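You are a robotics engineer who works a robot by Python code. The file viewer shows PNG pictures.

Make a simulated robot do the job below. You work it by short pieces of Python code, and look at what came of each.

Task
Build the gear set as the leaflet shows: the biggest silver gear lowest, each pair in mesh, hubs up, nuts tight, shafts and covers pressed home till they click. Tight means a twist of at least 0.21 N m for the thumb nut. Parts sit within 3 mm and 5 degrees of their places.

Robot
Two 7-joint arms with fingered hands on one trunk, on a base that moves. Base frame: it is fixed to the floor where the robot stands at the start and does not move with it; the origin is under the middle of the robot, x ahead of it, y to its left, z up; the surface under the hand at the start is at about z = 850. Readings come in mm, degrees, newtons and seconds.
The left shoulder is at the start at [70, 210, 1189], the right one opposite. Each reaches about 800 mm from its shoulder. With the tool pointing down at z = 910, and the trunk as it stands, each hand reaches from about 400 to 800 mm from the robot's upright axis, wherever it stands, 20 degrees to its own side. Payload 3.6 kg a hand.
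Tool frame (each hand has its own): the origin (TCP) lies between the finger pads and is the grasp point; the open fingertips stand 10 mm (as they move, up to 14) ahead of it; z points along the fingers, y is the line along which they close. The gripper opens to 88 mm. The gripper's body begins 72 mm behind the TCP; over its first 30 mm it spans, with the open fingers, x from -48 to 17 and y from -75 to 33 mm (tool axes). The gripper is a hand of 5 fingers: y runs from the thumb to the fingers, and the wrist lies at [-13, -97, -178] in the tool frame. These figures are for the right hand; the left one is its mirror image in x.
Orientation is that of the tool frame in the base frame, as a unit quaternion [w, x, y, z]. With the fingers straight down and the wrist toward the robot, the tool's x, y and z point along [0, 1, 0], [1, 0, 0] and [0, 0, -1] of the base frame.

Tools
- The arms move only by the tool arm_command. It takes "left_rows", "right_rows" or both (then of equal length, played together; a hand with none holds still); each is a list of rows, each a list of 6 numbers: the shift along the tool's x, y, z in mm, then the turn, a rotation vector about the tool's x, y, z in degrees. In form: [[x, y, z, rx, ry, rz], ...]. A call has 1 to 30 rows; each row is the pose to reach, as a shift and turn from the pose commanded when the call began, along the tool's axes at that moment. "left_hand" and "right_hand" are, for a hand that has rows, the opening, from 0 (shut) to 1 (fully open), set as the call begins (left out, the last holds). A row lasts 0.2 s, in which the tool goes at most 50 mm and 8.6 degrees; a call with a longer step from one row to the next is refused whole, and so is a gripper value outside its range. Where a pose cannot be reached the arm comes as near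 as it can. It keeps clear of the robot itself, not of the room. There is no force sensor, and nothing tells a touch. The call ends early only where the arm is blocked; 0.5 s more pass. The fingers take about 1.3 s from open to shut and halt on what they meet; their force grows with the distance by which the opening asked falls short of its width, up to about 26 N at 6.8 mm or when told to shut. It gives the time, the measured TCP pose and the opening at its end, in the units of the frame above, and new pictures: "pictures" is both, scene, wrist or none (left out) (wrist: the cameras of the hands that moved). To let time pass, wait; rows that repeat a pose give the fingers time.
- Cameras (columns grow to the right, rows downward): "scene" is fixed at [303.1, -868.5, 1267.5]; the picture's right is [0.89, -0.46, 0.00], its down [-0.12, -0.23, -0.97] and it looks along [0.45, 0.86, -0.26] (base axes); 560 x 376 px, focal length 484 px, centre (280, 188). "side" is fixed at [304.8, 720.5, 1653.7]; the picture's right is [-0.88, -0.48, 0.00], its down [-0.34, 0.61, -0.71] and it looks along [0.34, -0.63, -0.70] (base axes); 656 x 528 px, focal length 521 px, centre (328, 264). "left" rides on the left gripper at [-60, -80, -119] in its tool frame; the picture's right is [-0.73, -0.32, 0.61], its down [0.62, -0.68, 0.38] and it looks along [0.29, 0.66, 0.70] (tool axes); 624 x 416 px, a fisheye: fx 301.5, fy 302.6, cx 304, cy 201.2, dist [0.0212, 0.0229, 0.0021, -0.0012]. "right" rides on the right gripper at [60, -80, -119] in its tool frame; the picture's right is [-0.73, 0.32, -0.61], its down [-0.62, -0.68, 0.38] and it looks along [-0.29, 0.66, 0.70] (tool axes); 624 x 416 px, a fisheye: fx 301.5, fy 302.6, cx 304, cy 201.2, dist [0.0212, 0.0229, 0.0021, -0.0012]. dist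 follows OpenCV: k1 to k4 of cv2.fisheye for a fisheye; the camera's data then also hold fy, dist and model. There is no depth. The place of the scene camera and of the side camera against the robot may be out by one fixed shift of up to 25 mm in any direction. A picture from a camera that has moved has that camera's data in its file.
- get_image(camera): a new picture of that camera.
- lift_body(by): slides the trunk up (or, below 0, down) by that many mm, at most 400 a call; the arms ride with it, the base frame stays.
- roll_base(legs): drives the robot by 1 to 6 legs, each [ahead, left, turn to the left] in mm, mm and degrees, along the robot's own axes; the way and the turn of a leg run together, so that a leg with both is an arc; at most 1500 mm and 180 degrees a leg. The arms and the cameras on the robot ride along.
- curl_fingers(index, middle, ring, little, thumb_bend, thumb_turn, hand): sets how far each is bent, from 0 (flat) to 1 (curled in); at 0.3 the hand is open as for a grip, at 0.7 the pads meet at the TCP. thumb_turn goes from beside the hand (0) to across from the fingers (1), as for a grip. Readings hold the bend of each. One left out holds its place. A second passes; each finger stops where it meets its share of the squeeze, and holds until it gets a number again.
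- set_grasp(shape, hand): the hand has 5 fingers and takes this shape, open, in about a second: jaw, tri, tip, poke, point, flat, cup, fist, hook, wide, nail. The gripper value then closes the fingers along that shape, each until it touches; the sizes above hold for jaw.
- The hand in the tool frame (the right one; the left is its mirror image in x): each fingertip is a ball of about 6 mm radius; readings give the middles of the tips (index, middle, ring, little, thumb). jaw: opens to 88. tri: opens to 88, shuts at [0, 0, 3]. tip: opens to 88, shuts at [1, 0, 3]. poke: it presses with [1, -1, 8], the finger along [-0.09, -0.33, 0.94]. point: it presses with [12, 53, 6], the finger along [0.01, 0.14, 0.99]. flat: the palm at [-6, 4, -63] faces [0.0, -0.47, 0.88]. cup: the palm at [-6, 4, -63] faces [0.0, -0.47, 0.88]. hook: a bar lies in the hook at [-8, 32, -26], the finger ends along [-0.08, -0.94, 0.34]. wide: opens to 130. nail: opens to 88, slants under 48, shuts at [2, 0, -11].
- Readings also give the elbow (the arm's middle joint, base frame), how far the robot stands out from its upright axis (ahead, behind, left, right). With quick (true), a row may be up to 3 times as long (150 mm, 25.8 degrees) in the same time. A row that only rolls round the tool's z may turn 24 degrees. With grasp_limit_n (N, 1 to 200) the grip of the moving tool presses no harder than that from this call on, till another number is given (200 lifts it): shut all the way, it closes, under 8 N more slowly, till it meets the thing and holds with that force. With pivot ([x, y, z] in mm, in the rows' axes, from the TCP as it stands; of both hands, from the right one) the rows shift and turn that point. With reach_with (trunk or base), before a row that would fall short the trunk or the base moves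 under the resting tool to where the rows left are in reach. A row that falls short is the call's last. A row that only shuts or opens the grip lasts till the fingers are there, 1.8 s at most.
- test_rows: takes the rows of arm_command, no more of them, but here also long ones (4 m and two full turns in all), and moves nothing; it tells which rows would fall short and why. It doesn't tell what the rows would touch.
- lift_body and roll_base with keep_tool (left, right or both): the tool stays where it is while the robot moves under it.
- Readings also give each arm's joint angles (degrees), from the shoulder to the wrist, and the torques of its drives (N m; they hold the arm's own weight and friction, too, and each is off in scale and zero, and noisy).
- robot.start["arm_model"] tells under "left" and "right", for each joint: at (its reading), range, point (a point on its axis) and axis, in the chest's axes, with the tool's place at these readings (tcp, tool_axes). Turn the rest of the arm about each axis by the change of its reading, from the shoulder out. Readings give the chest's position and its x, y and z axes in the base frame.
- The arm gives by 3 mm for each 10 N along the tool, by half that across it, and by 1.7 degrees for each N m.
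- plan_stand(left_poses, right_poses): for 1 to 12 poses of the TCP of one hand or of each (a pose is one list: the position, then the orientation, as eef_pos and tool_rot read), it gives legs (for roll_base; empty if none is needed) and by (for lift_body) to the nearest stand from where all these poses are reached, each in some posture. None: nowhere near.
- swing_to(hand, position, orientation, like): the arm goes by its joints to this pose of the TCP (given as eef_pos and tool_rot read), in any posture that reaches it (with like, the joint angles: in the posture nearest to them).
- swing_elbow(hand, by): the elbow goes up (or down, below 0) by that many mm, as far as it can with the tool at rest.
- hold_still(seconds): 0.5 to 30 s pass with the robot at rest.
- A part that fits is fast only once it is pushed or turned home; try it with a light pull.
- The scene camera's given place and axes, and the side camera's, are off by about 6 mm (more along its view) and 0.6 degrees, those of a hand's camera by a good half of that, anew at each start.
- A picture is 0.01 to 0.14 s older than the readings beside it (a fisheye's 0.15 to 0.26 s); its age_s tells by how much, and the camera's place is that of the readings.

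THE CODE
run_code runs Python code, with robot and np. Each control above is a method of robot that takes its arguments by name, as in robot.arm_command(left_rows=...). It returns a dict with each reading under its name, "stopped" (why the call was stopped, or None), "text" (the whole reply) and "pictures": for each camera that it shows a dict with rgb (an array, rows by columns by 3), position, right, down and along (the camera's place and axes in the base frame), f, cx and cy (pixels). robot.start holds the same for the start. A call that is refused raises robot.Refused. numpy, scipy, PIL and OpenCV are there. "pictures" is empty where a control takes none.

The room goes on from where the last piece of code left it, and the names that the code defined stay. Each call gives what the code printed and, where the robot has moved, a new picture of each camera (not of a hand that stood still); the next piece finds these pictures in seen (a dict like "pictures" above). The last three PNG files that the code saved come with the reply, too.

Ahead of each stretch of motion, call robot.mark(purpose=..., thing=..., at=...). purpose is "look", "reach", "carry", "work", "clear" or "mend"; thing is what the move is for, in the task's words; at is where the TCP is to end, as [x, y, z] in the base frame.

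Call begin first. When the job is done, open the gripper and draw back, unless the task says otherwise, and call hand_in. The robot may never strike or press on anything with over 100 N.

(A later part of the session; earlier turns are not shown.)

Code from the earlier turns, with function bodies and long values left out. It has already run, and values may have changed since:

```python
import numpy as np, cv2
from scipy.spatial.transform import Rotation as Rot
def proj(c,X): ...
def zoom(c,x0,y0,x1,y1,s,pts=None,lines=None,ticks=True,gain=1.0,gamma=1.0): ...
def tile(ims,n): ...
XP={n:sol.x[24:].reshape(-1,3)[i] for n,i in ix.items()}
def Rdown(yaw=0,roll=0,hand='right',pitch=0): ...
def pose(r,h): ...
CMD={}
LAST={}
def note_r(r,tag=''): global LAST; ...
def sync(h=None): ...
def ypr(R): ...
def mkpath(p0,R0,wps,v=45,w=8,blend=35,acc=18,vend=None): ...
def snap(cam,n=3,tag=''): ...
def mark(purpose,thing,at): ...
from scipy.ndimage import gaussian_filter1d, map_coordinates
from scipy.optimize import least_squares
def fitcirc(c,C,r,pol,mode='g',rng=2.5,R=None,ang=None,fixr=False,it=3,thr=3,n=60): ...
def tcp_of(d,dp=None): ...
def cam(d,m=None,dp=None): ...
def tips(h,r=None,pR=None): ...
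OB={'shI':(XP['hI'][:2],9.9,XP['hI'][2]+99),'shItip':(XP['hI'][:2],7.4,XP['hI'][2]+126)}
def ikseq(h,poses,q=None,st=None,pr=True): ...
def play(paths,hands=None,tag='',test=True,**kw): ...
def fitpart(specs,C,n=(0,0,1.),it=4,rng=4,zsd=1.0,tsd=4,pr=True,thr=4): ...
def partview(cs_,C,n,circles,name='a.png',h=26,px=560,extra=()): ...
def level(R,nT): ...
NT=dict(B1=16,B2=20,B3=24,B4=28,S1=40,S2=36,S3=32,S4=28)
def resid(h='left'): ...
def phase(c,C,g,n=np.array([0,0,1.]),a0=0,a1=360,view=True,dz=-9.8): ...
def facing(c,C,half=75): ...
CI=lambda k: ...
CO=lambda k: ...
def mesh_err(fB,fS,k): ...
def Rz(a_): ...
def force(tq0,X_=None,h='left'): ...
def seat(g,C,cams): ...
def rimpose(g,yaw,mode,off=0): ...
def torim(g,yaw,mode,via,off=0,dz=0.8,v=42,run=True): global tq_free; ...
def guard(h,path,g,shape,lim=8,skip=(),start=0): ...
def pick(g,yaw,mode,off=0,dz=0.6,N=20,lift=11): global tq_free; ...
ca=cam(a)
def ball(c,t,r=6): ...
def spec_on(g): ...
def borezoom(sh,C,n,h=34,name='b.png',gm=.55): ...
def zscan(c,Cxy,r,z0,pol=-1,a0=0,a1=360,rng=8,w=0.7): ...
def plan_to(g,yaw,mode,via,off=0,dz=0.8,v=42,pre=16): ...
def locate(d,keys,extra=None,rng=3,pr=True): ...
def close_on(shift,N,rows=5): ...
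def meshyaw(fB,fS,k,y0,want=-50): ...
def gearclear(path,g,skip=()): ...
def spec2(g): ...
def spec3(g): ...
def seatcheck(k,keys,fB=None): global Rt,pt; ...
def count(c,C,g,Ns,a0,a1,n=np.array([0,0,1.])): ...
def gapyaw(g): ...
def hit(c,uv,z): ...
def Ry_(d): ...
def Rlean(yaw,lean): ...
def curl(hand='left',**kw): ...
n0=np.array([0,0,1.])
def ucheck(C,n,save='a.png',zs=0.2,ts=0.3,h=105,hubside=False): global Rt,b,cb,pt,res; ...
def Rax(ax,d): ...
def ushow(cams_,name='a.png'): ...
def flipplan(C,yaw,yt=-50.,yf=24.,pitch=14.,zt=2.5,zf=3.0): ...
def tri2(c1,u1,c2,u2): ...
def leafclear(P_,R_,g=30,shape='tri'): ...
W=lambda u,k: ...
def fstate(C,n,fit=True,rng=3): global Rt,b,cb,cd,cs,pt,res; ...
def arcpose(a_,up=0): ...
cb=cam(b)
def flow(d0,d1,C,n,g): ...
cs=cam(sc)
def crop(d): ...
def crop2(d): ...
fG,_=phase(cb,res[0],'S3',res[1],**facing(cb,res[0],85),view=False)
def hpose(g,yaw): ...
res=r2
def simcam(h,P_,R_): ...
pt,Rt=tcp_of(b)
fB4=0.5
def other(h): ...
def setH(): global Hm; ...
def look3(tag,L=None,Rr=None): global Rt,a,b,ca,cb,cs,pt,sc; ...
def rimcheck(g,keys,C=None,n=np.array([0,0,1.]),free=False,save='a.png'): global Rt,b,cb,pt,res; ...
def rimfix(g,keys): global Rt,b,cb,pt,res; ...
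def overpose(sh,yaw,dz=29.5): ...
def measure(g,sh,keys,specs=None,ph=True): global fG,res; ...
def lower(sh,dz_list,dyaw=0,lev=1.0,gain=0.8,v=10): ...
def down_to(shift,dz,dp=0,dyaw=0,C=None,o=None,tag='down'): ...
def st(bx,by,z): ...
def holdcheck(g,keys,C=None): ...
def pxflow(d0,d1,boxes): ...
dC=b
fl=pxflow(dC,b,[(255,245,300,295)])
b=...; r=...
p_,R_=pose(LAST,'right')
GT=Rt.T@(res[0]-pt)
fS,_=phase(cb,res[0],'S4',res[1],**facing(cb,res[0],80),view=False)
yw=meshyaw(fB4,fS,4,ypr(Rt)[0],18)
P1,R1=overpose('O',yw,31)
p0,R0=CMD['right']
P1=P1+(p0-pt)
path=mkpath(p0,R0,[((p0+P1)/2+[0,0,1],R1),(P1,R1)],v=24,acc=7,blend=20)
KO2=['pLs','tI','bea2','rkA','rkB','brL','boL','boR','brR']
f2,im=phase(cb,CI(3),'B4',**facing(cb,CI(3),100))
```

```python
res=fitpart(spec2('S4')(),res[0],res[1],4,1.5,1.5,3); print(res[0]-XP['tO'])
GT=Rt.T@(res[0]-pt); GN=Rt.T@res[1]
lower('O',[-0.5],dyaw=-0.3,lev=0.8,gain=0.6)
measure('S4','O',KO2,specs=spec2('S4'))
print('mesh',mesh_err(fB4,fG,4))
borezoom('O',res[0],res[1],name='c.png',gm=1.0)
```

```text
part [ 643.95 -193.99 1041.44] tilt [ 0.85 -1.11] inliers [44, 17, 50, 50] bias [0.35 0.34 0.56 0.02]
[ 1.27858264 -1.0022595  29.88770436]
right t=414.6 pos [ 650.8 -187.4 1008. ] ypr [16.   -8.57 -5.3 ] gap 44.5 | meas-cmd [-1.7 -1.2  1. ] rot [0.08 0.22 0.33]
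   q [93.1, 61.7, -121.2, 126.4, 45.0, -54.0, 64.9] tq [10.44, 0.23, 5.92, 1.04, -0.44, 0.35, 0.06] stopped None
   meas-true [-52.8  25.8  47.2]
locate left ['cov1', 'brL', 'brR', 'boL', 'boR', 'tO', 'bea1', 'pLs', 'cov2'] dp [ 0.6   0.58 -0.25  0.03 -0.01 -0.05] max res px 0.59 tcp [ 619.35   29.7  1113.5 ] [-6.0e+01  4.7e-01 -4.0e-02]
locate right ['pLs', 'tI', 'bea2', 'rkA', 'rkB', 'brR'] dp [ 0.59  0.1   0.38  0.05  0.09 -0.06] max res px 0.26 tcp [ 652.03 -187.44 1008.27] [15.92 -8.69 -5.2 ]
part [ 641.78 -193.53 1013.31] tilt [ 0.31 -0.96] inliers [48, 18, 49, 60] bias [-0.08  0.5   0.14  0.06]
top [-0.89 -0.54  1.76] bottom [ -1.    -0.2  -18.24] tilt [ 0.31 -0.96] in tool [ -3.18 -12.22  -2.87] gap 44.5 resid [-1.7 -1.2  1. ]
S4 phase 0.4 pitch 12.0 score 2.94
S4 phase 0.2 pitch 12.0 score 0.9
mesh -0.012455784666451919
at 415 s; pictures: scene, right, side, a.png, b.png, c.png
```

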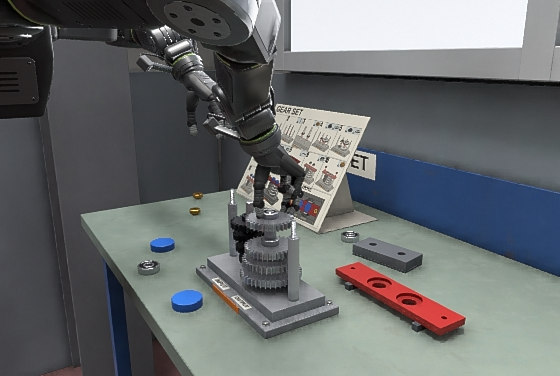

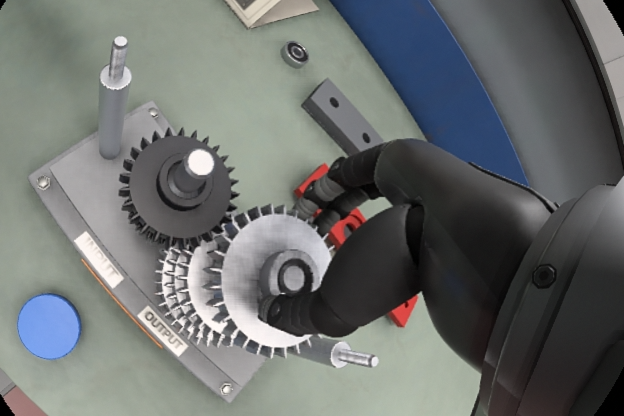

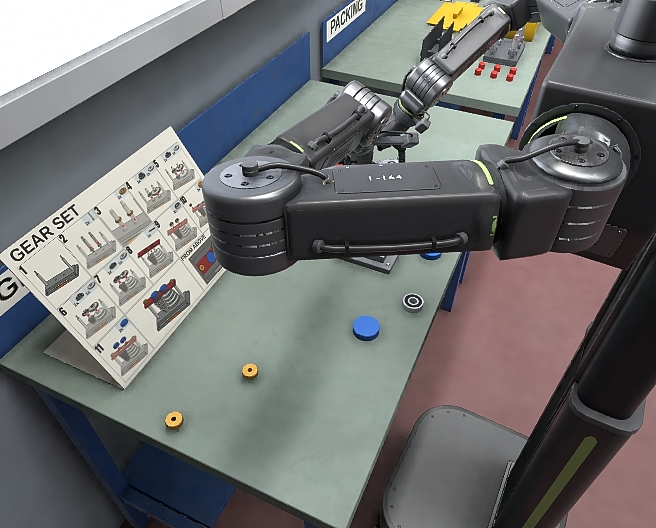

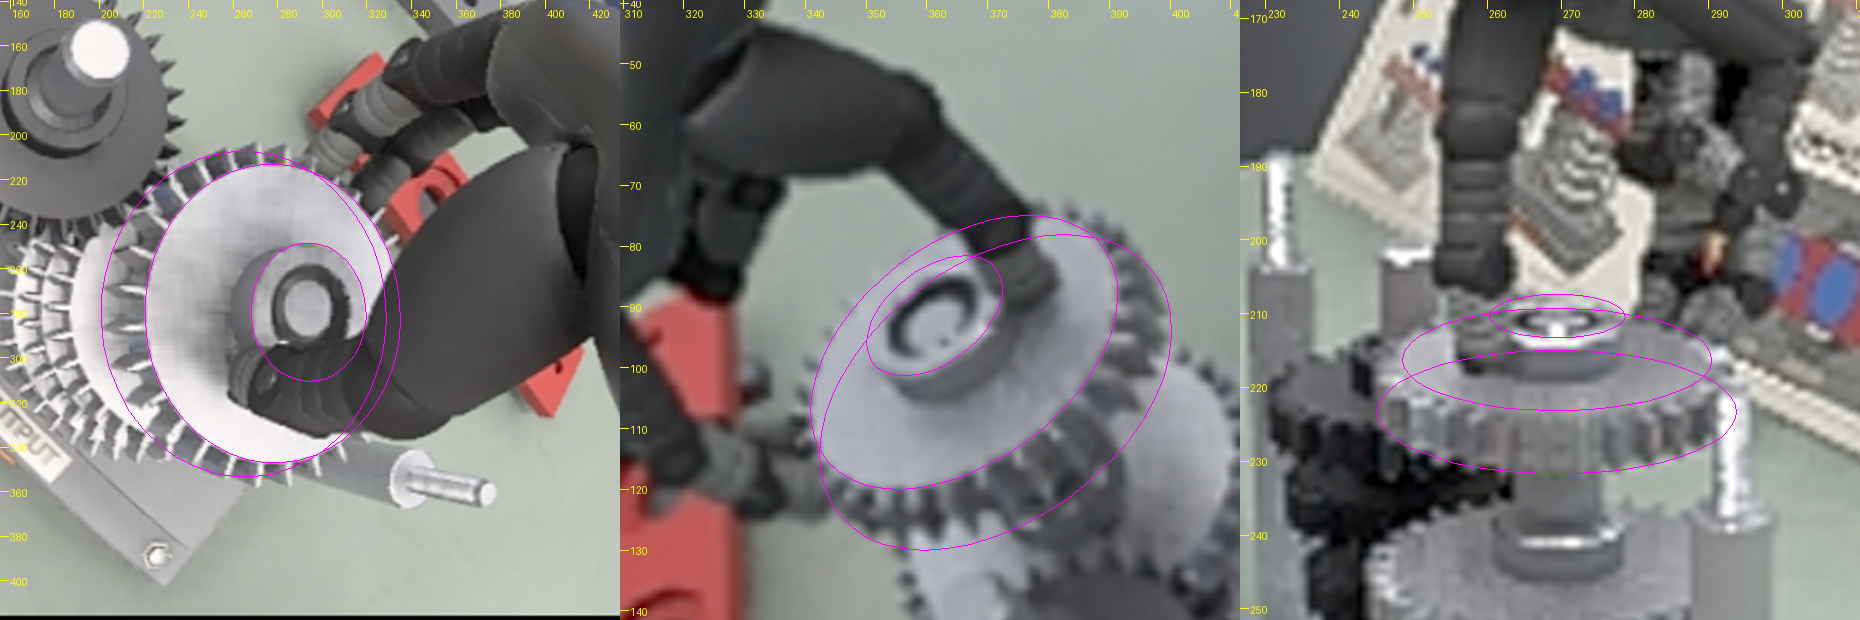

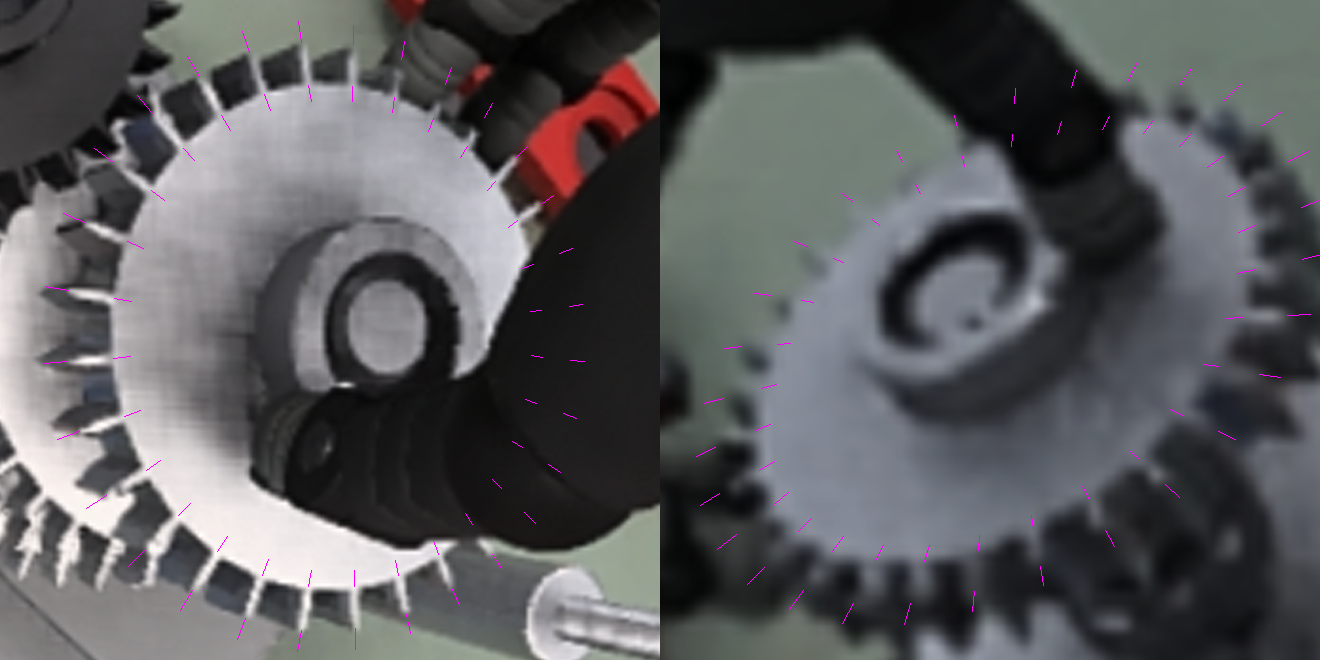

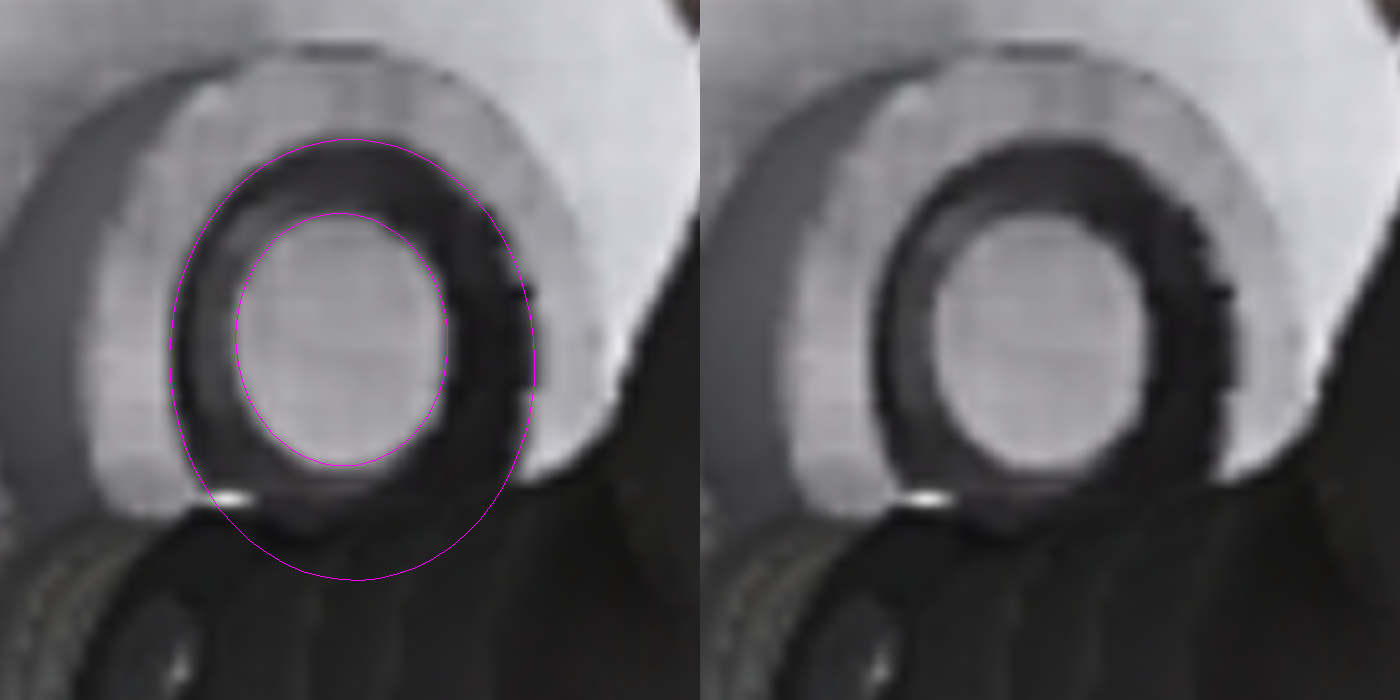

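```python
GT=Rt.T@(res[0]-pt); GN=Rt.T@res[1]
tq0=np.array(LAST['right_joint torques'])
lower('O',[-1,-8,-24.5],lev=0.7,gain=0.9,v=7)
print('force',force(tq0,h='right'),'resid',resid('right'))
measure('S4','O',KO2,specs=spec3('S4'))
f2,im=phase(cb,CI(3),'B4',**facing(cb,CI(3),100),view=False)
print('mesh',mesh_err(f2,fG,4))
```

```text
right t=415.9 pos [ 652.8 -186.4  981. ] ypr [15.97 -8.43 -5.69] gap 44.2 | meas-cmd [-0.5 -0.6  0.3] rot [0.24 0.07 0.36]
   q [88.7, 59.4, -121.3, 123.7, 40.2, -52.9, 67.7] tq [9.91, -0.3, 5.84, 1.63, -0.31, 0.47, 0.11] stopped None
   meas-true [-51.6  27.   46.5]
force [ 0.7 -0.9  0.4] resid [-0.54923819 -0.63918244  0.31099855]
locate left ['cov1', 'brL', 'boL', 'tO', 'bea1', 'pLs', 'cov2'] dp [ 0.62  0.75  0.03  0.05 -0.01  0.01] max res px 0.46 tcp [ 619.13   29.63 1113.93] [-5.995e+01  4.800e-01 -2.000e-02]
locate right ['pLs', 'tI', 'bea2', 'rkA', 'rkB', 'brR'] dp [-0.19  0.61  1.87 -0.02  0.02 -0.04] max res px 0.34 tcp [ 653.26 -186.04  982.69] [15.82 -8.52 -5.81]
part [ 642.85 -192.46  988.16] tilt [0.4  0.03] inliers [16, 54, 47] bias [0.79 0.09 0.05]
top [  0.18   0.53 -23.39] bottom [ 4.000e-02  5.200e-01 -4.339e+01] tilt [0.4  0.03] in tool [ -3.52 -12.52  -3.19] gap 44.2 resid [-0.5 -0.6  0.3]
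S4 phase 1.0 pitch 12.0 score 2.98
S4 phase 0.8 pitch 12.0 score 0.9
B4 phase 13.38 pitch 13.85 score 1.24
mesh -0.03190022911089674
at 416 s; pictures: scene, right, side, a.png, b.png
```

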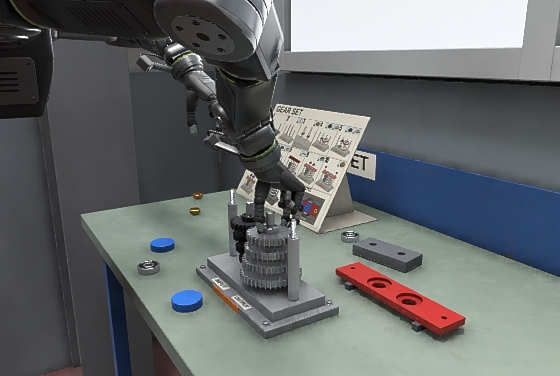

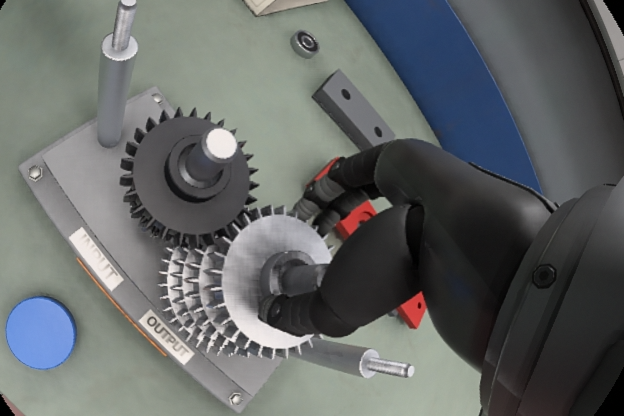

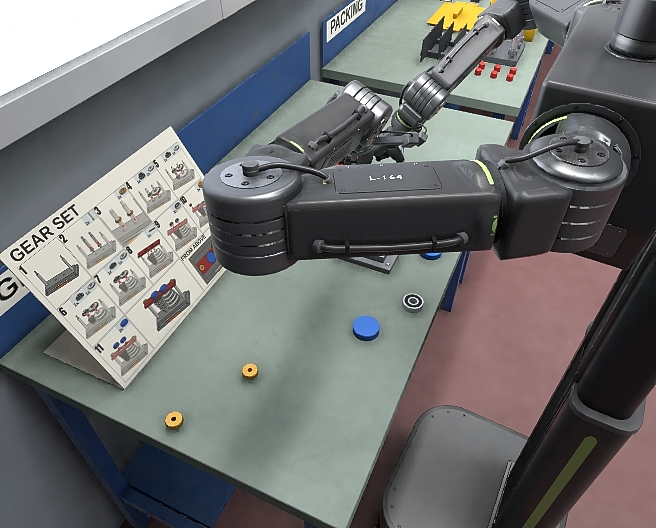

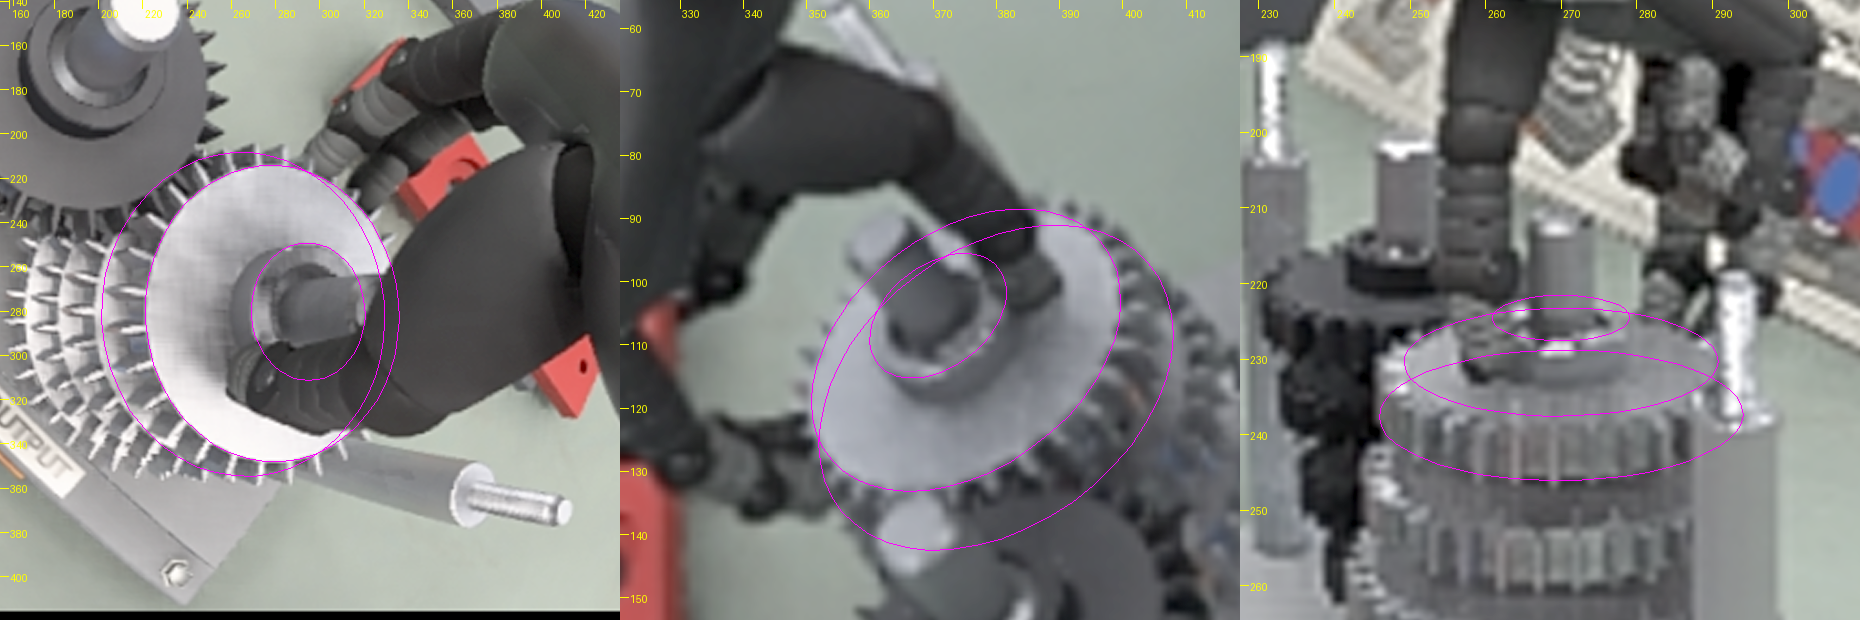

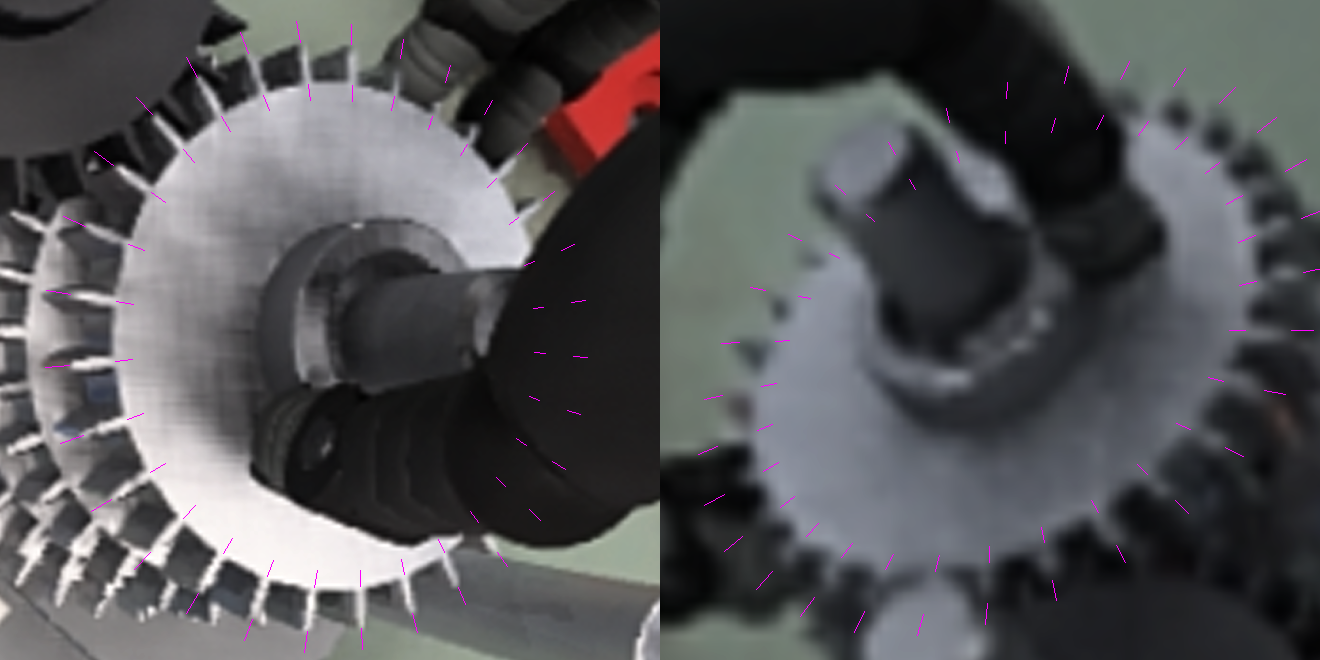

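```python
p0,R0=CMD['right']
BC=(XP['brL']+XP['brR'])/2; u_=XP['brL']-XP['brR']; byaw=np.degrees(np.arctan2(u_[1],u_[0]))-90; print(BC,byaw,np.linalg.norm(u_),np.linalg.norm(XP['pLs']-XP['pRs']))
mark('clear','silver gear 4',(p0+[0,0,70]).tolist())
OB['S4']=(XP['hO'][:2],40,884.35+92.3)
p1=p0+[0,0,-1]
path=[(p1,R0)]*3+mkpath(p1,R0,[(p1+[0,0,62],R0)],v=25,acc=10,vend=22)
play({'right':path},{'right':0.78},'release S4')
mark('reach','red bridge',(BC+[0,0,-3]).tolist())
p0,R0=CMD['right']; Rb=Rdown(byaw)
path=mkpath(p0,R0,[(p0+[25,-10,12],R0),(np.array([775,-265,1020.]),Rb),(BC+[0,0,32],Rb)],v=42,acc=14,blend=35)
print(len(path)); guard('right',path,41,'tri',lim=8)
play({'right':path},None,'to bridge')
look3('bridge hover',L=['brL','brR','boL','boR','rkA','rkB','bea2'],Rr=['cov1','bea1','pLs','cov2','tO','tI','pRs'])
sp=[(ca,NT['S4']*1.25-3.125,-9.8,-1,'log',0),(ca,14.6,0,-1,'log',0)]
r_=fitpart(sp,CO(3),n0,4,2,4,2); print('S4 off seat',(r_[0]-CO(3)).round(2))
partview([ca,cs],CO(3),n0,[(15,0),(NT['S4']*1.25-3.125,-9.8),(40,-22)],'a.png',h=85,px=800)
```

```text
[ 819.75699003 -301.06781996  874.79557464] 4.03991208454751 210.01637957133596 209.71587635039066
right t=417.9 pos [ 652.4 -185.8 1039.9] ypr [15.88 -8.48 -5.94] gap 70.0 | meas-cmd [-0.9 -0.  -1.8] rot [-0.02  0.12  0.31]
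   q [98.0, 62.7, -120.1, 128.9, 50.6, -57.4, 62.4] tq [9.63, -0.51, 5.11, 0.56, -0.19, 0.11, -0.04] stopped None
   meas-true [-52.2  27.6  44.4]
9
clear [('shOtip', np.float64(35.4), 0, [0.0, -41.0, 3.0]), ('studR', np.float64(39.1), 2, [0.0, -41.0, 3.0]), ('table', np.float64(44.6), 8, [0.0, -41.0, 3.0]), ('postR', np.float64(55.7), 2, [0.0, -41.0, 3.0])]
right t=420.3 pos [ 819.9 -301.2  906. ] ypr [ 4.3  -0.33  0.15] gap 70.0 | meas-cmd [ 0.1 -0.1 -0.8] rot [0.15 0.33 0.26]
   q [78.7, 48.3, -120.9, 74.1, 52.5, -20.0, 57.5] tq [12.92, 1.81, 4.98, -1.15, -0.09, 0.4, 0.06] stopped None
   meas-true [38.7 99.4 45.6]
locate left ['cov1', 'bea1', 'pLs', 'cov2', 'tO', 'tI', 'pRs'] dp [ 0.43  0.9   0.07  0.05 -0.06  0.01] max res px 0.99 tcp [ 618.91   30.01 1114.06] [-59.95   0.55  -0.08]
locate right ['brL', 'brR', 'boL', 'rkA', 'rkB'] dp [-0.25 -0.28  1.1   0.03 -0.   -0.  ] max res px 0.16 tcp [ 819.59 -301.76  907.03] [ 4.28 -0.42  0.21]
part [ 642.88 -192.84  986.45] tilt [0.05 0.71] inliers [59, 30] bias [0.05 0.22]
S4 off seat [0.2  0.14 0.1 ]
at 420 s; pictures: scene, right, side, a.png
```

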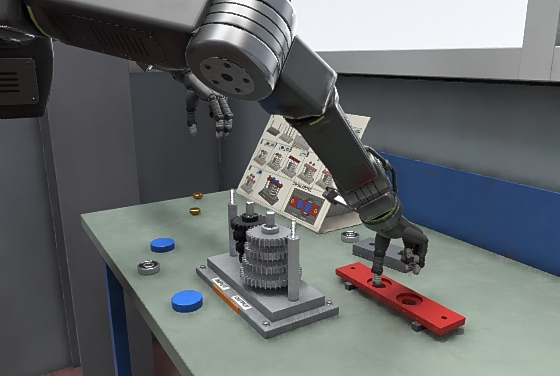

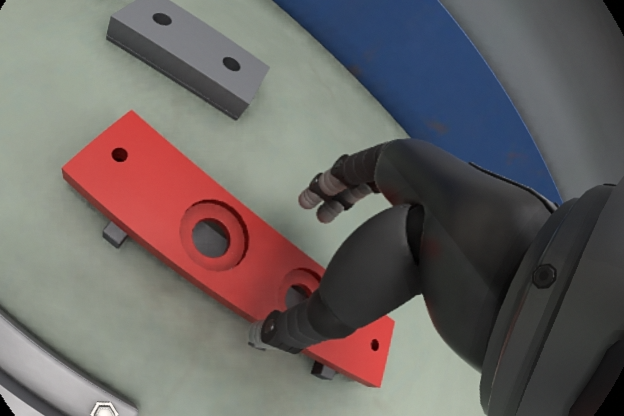

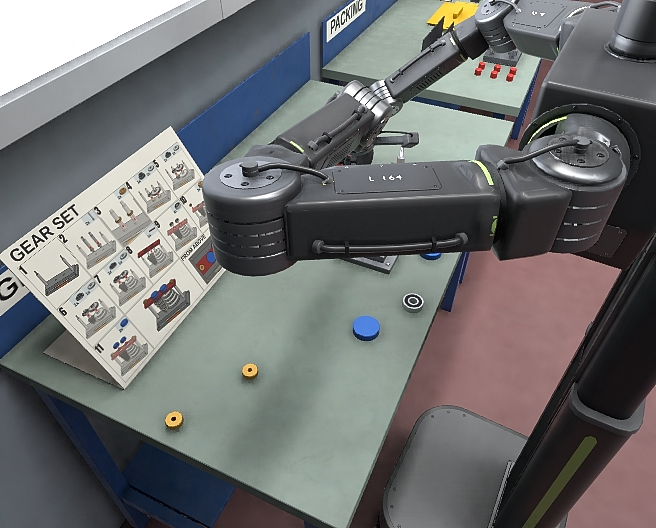

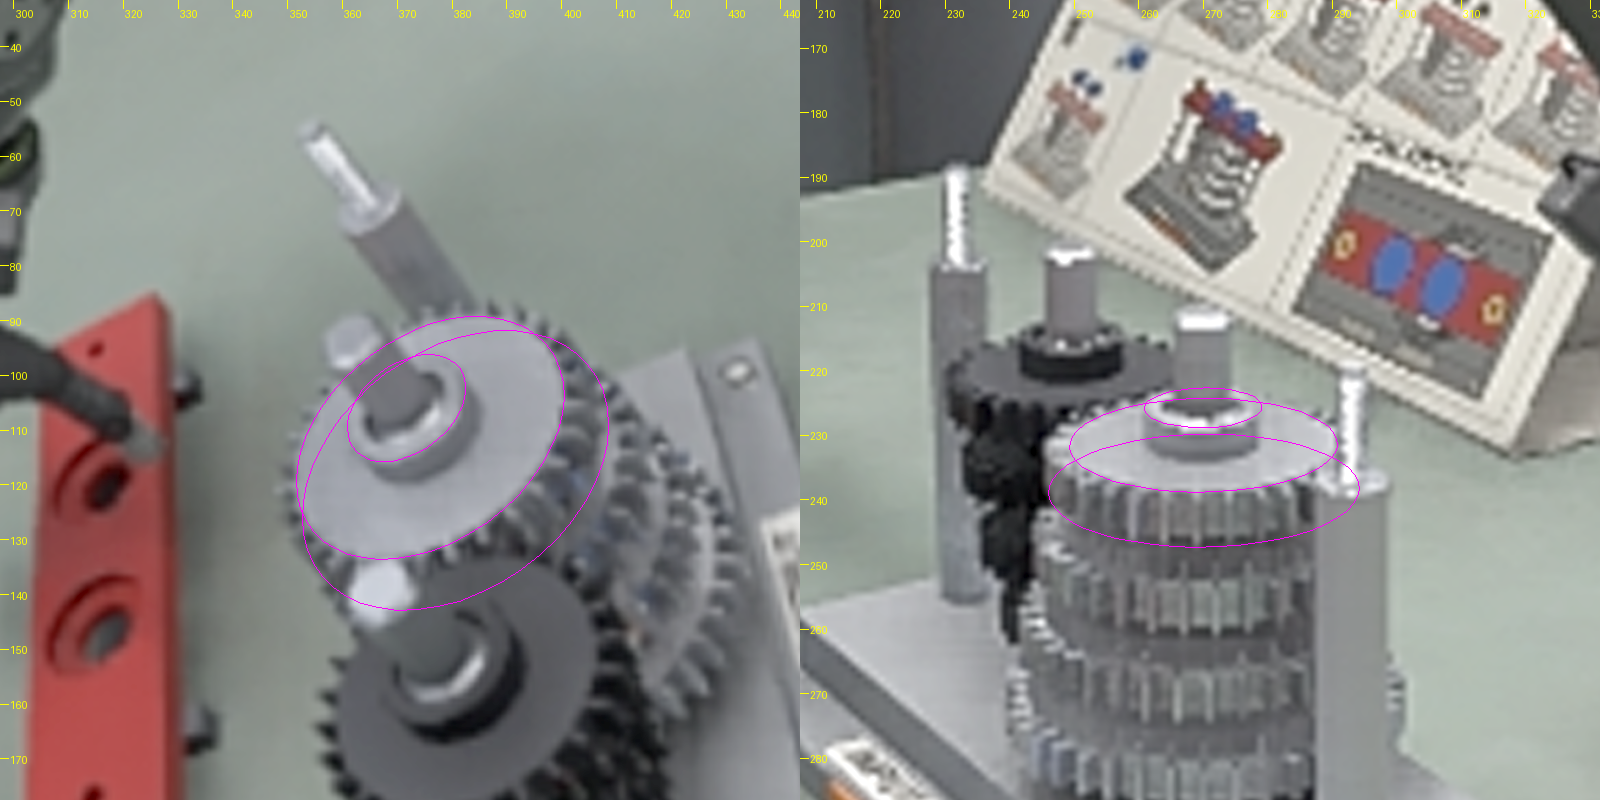

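```python
dBR2=b
def bframe(C,yaw,n=n0):
    M=level(np.eye(3),n).T@Rz(yaw); return M
def seg(A_,B_,n=30): return np.array(A_)[None]*(1-np.linspace(0,1,n))[:,None]+np.array(B_)[None]*np.linspace(0,1,n)[:,None]
BW,BL_,BT=27.0,122.5,11.0
def bcirc(r,y,z,n=61): 
    an=np.linspace(0,2*np.pi,n); return np.stack([r*np.cos(an),y+r*np.sin(an),z+0*an],1)
def blines(c,C,M):
    L=[]
    cs_=[(-BW,-BL_),(BW,-BL_),(BW,BL_),(-BW,BL_)]
    for i in range(4): L.append(seg(cs_[i]+(0,),cs_[(i+1)%4]+(0,)))
    L.append(seg((-BW,-BL_,-BT),(-BW,BL_,-BT)))
    for y in(-105,105): L.append(bcirc(4.2,y,0))
    for y in(-35,35): L+= [bcirc(21.3,y,0),bcirc(11.5,y,-6)]
    return [proj(c,C+l@M.T) for l in L]
M=bframe(BC,byaw)
i1=zoom(cb,50,100,250,290,4.5,lines=blines(cb,BC,M)); i2=zoom(cb,230,220,430,410,4.5,lines=blines(cb,BC,M))
tile([i1,i2],2).save('a.png')
u=proj(cb,XP['brL']); zoom(cb,int(u[0])-16,int(u[1])-16,int(u[0])+16,int(u[1])+16,22,lines=blines(cb,BC,M)).save('b.png')
for k in('brL','brR'):
    f=fitcirc(cb,XP[k],4.2,1,'g',2); print(k,f['C'].round(2),round(f['r'],2),round(f['rms'],2),f['share'])
```

```text
brL [ 812.35 -196.44  874.8 ] 4.52 0.11 1.0
brR [ 827.15 -405.76  874.79] 4.51 0.13 1.0
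at 420 s; pictures: a.png, b.png
```

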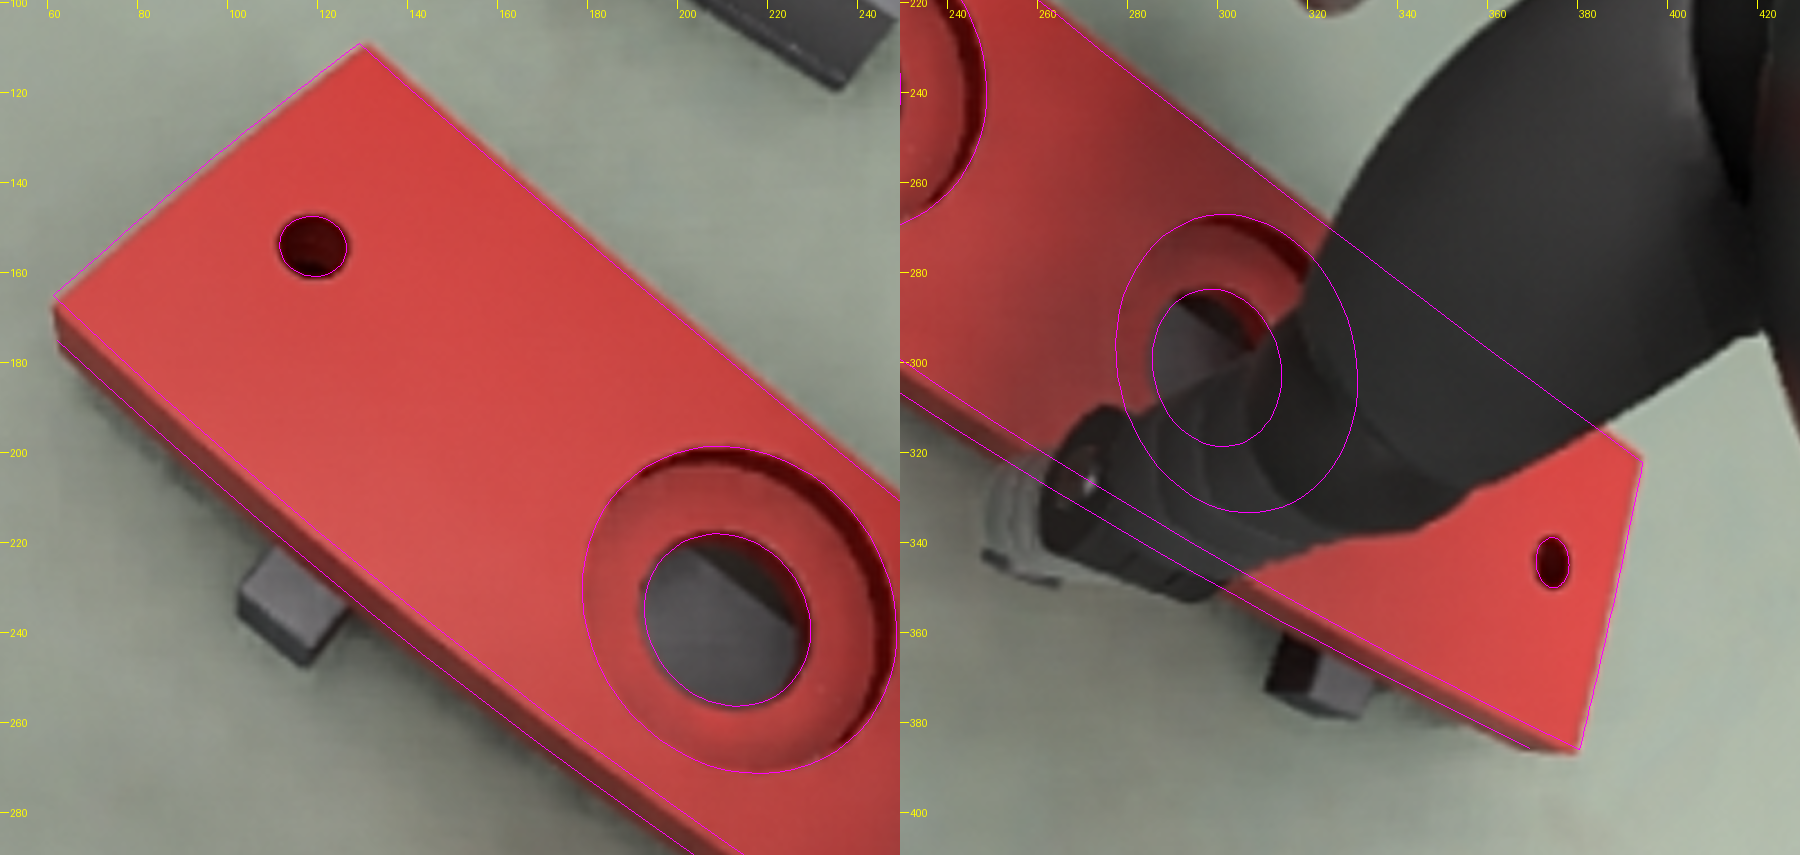

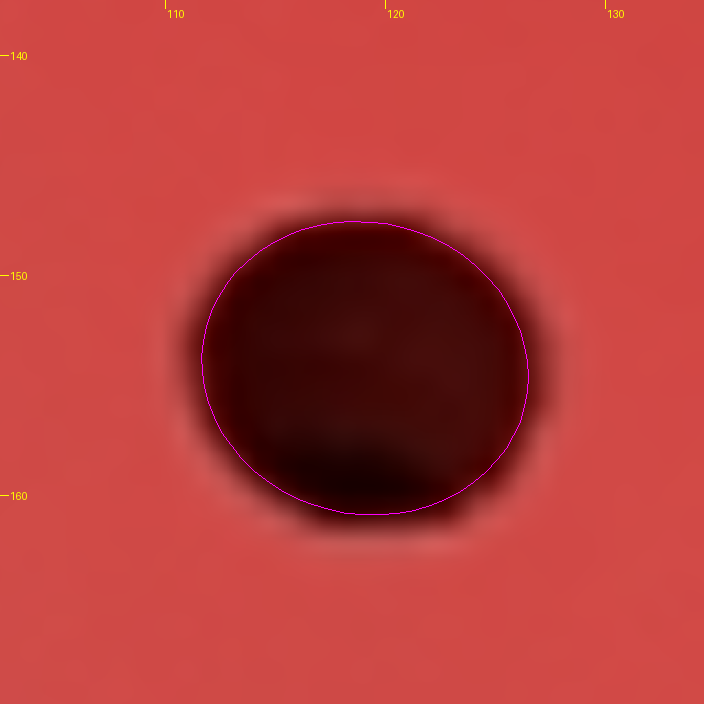

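```python
BW,BL_,BT=28.0,122.0,12.0
tq_free=np.array(LAST['right_joint torques'])
p0,R0=CMD['right']
R1=Rot.from_rotvec(0.7*Rot.from_matrix(Rb@Rt.T).as_rotvec()).as_matrix()@R0
P1=p0+(np.r_[BC[:2],871.3]-pt)
play({'right':mkpath(p0,R0,[(P1+[0,0,16],R1),(P1,R1)],v=14,acc=5,blend=3)},None,'down')
KBR=['brL','brR','boL','rkA','rkB']
b=snap('right',4,'br'); locate(b,KBR); cb=cam(b); pt,Rt=tcp_of(b); setH()
M=bframe(BC,byaw); T=tips('right',pR=(pt,Rt)); print(((T-BC)@M).round(1))
zoom(cb,200,160,440,400,3.5,lines=blines(cb,BC,M)+[ball(cb,t) for t in T[[0,1,4]]]).save('a.png')
```

```text
right t=421.8 pos [ 819.3 -300.2  870.7] ypr [ 3.81  0.08 -0.08] gap 70.0 | meas-cmd [-0.6  0.2 -0.4] rot [ 0.07  0.21 -0.06]
   q [71.7, 45.2, -117.3, 67.9, 47.0, -17.8, 61.1] tq [12.82, 2.45, 4.48, -0.99, -0.13, 0.37, 0.0] stopped None
   meas-true [37.6 99.9 46. ]
locate right ['brL', 'brR', 'boL', 'rkB'] dp [0.4  1.09 0.63 0.05 0.   0.01] max res px 0.16 tcp [ 820.03 -300.    871.55] [ 3.81  0.02 -0.02]
[[ 41.4   7.8  -6.1]
 [ 41.7  -6.   -6. ]
 [ -6.4 -19.7  43.9]
 [ -6.2 -30.4  48.8]
 [-40.7   1.2  -6.4]]
at 422 s; pictures: scene, right, side, a.png
```

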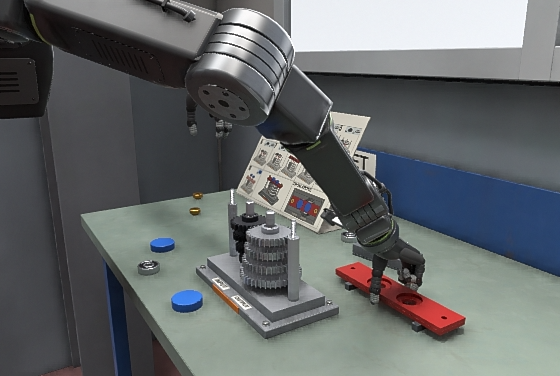

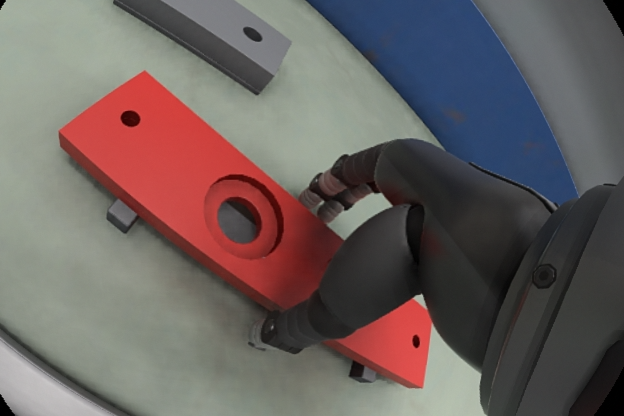

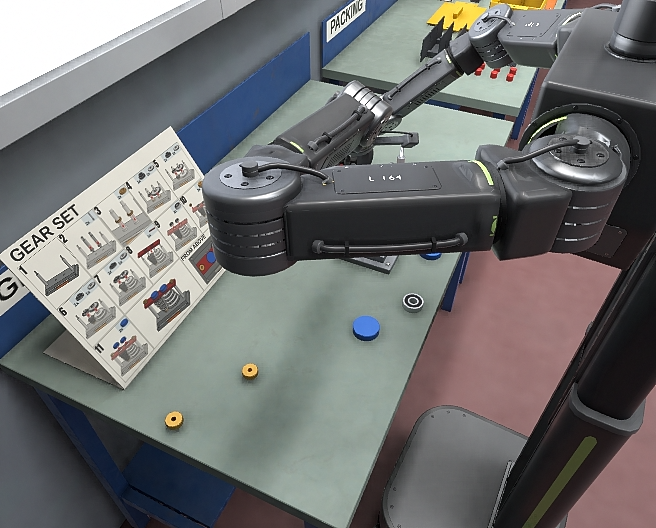

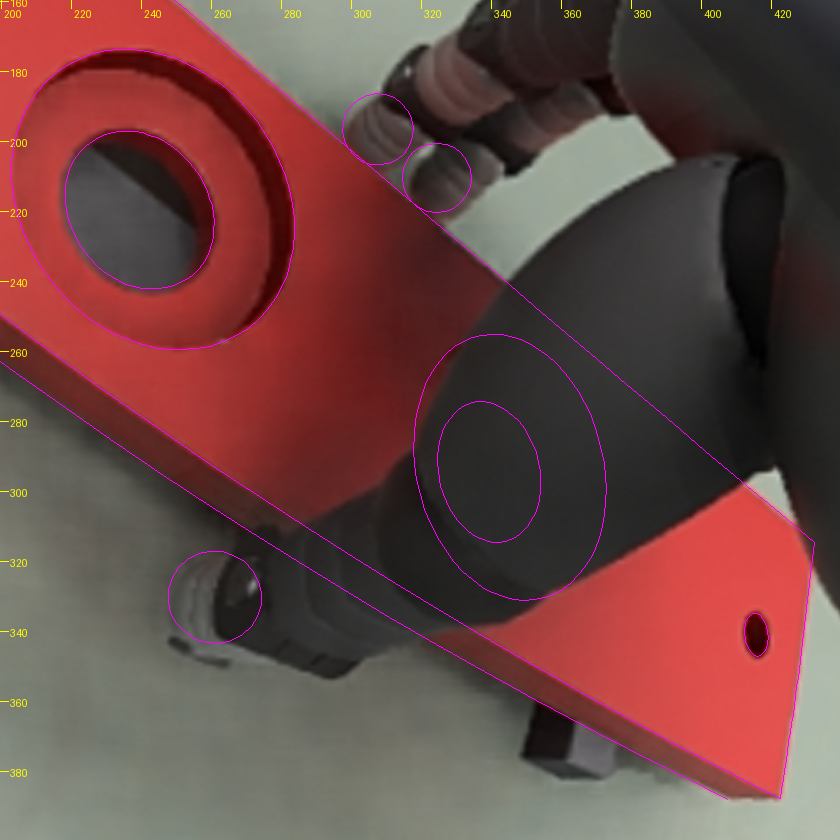

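```python
def red(c,u):
    im=np.asarray(c['rgb'],float); R_=im[...,0]-(im[...,1]+im[...,2])/2
    return map_coordinates(R_,[u[...,1],u[...,0]],order=1,mode='nearest')
def bmodel():
    P_=[];N_=[];G_=[]
    def add(p,n,g): P_.extend(p); N_.extend(np.broadcast_to(n,np.shape(p))); G_.extend([g]*len(p))
    add(seg((BW,-115,0),(BW,115,0),47),(1,0,0),'far'); add(seg((-BW,-115,0),(-BW,115,0),47),(-1,0,0),'near')
    add(seg((-BW,-115,-BT),(-BW,115,-BT),47),(0,0,-1),'bot')
    add(seg((-24,BL_,0),(24,BL_,0),12),(0,1,0),'endL'); add(seg((-24,-BL_,0),(24,-BL_,0),12),(0,-1,0),'endR')
    for y,g in((105,'hL'),(-105,'hR')):
        p=bcirc(4.5,y,0,25)[:-1]; add(p,-(p-[0,y,0])/4.5,g)
    for y,g in((35,'bL'),(-35,'bR')):
        p=bcirc(11.5,y,-6,25)[:-1]; add(p,-(p-[0,y,-6])/11.5,g)
    return np.array(P_,float),np.array(N_,float),np.array(G_)
def fitbridge(cams,C,M,rng=(3,2,1.2),skip=(),pr=True,sd=(3,3)):
    P_,N_,G_=bmodel(); C0,M0=C.copy(),M.copy()
    for rg in rng:
        obs=[]
        for c in cams:
            X_=C+P_@M.T; u=proj(c,X_); t_=np.cross(N_,np.where((G_=='bot')[:,None],[1,0,0.],[0,0,1.]))
            ut=proj(c,X_+0.5*t_@M.T)-u; ut/=np.linalg.norm(ut,axis=1)[:,None]; un=np.stack([-ut[:,1],ut[:,0]],1)
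            d_=((proj(c,X_+N_@M.T)-u)*un).sum(1); un*=np.sign(d_)[:,None]
            s=np.arange(-rg-1.5,rg+1.51,.25); pr_=red(c,u[:,None]+s[None,:,None]*un[:,None])
            H,W=c['rgb'].shape[:2]
            for i in range(len(P_)):
                if G_[i] in skip or not(4<u[i,0]<W-4 and 4<u[i,1]<H-4): continue
                g=-(pr_[i,4:]-pr_[i,:-4]); j=int(np.argmax(g[3:-3]))+3
                if g[j]<14 or j in(3,len(g)-4) or pr_[i,max(j-4,0)]<35: continue
                w=np.maximum(g[j-3:j+4]-g[j]*.4,0); off=(w*s[j-1:j+6]).sum()/w.sum()
                obs.append((c,i,u[i]+off*un[i],un[i]))
        def f(x):
            M1=Rot.from_rotvec(np.radians(x[3:])).as_matrix()@M; out=[]
            for c in cams:
                o=[k for k in obs if k[0] is c]
                if not o: continue
                ii=[k[1] for k in o]; uu=proj(c,C+x[:3]+P_[ii]@M1.T)
                out.append(((uu-np.array([k[2] for k in o]))*np.array([k[3] for k in o])).sum(1))
            return np.r_[np.concatenate(out)/.3,(C+x[:3]-C0)/sd[0],np.degrees(Rot.from_matrix(M1@M0.T).as_rotvec())/sd[1]]
        s_=least_squares(f,np.zeros(6),loss='cauchy'); C=C+s_.x[:3]; M=Rot.from_rotvec(np.radians(s_.x[3:])).as_matrix()@M
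    if pr:
        rs=s_.fun[:-6]*.3; gs=np.array([k[0]['cam'][0]+G_[k[1]] for c in cams for k in obs if k[0] is c])
        print('bridge',C.round(2),'yaw',round(np.degrees(np.arctan2(M[1,0],M[0,0])),2),'tilt',np.degrees(M[:2,2]).round(2),{str(g):(int((gs==g).sum()),round(float(np.median(rs[gs==g])),2)) for g in dict.fromkeys(gs)})
    return C,M
C_,M_=fitbridge([cam(dBR2)],BC,M); C_,M_=fitbridge([cb],BC,M); print('in tool',(Rt.T@(C_-pt)).round(2))
p0,R0=CMD['right']
play({'right':[(p0,R0)]*5},{'right':0.0},'close',grasp_limit_n=18)
b=snap('right',4,'br'); locate(b,['rkB']); cb=cam(b); pt,Rt=tcp_of(b)
BCn,BM=fitbridge([cb],C_,M_); print('in tool',(Rt.T@(BCn-pt)).round(2))
T=tips('right',pR=(pt,Rt)); print(((T-BCn)@BM).round(1),'force',force(tq_free,h='right'))
```

```text
bridge [ 819.98 -300.81  874.28] yaw 3.88 tilt [-0.75  0.26] {'rfar': (34, 0.02), 'rnear': (39, -0.05), 'rbot': (36, 0.22), 'rendL': (12, -0.05), 'rendR': (12, -0.0), 'rhL': (24, -0.05), 'rhR': (24, -0.19), 'rbL': (23, 0.69), 'rbR': (7, 0.2)}
bridge [ 819.91 -300.78  874.52] yaw 3.91 tilt [-0.6   0.22] {'rfar': (30, 0.12), 'rnear': (38, -0.08), 'rbot': (34, 0.19), 'rendL': (12, -0.06), 'rendR': (11, 0.01), 'rhL': (24, 0.16), 'rhR': (23, -0.28), 'rbL': (20, 0.75)}
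in tool [-0.77 -0.17 -2.97]
right t=424.1 pos [ 819.3 -299.2  870.5] ypr [ 3.81  0.09 -0.24] gap 48.4 | meas-cmd [-0.6  1.2 -0.6] rot [-0.1   0.2  -0.06]
   q [71.7, 45.2, -117.3, 67.9, 47.0, -17.8, 61.1] tq [12.58, 3.04, 3.46, -0.41, 0.07, 0.16, -0.01] stopped None
   meas-true [ 37.6 100.9  45.8]
locate right ['rkB'] dp [ 0.32 -0.7   0.28  0.02 -0.02 -0.07] max res px 0.16 tcp [ 819.63 -300.23  870.82] [ 3.73  0.02 -0.13]
bridge [ 818.94 -300.67  874.92] yaw 3.79 tilt [-0.64  0.33] {'rfar': (29, 0.16), 'rnear': (38, -0.07), 'rbot': (33, 0.2), 'rendL': (12, -0.08), 'rendR': (11, 0.01), 'rhL': (24, 0.17), 'rhR': (24, -0.3), 'rbL': (16, 0.58)}
in tool [-0.4  -0.71 -4.09]
[[ 31.6   7.2  -7.3]
 [ 31.6  -6.6  -7.6]
 [ -3.3 -21.4  49.5]
 [ -5.  -30.5  53.5]
 [-30.6   0.8  -6.9]] force [ 6.8  0.6 -4.7]
at 424 s; pictures: scene, right, side
```

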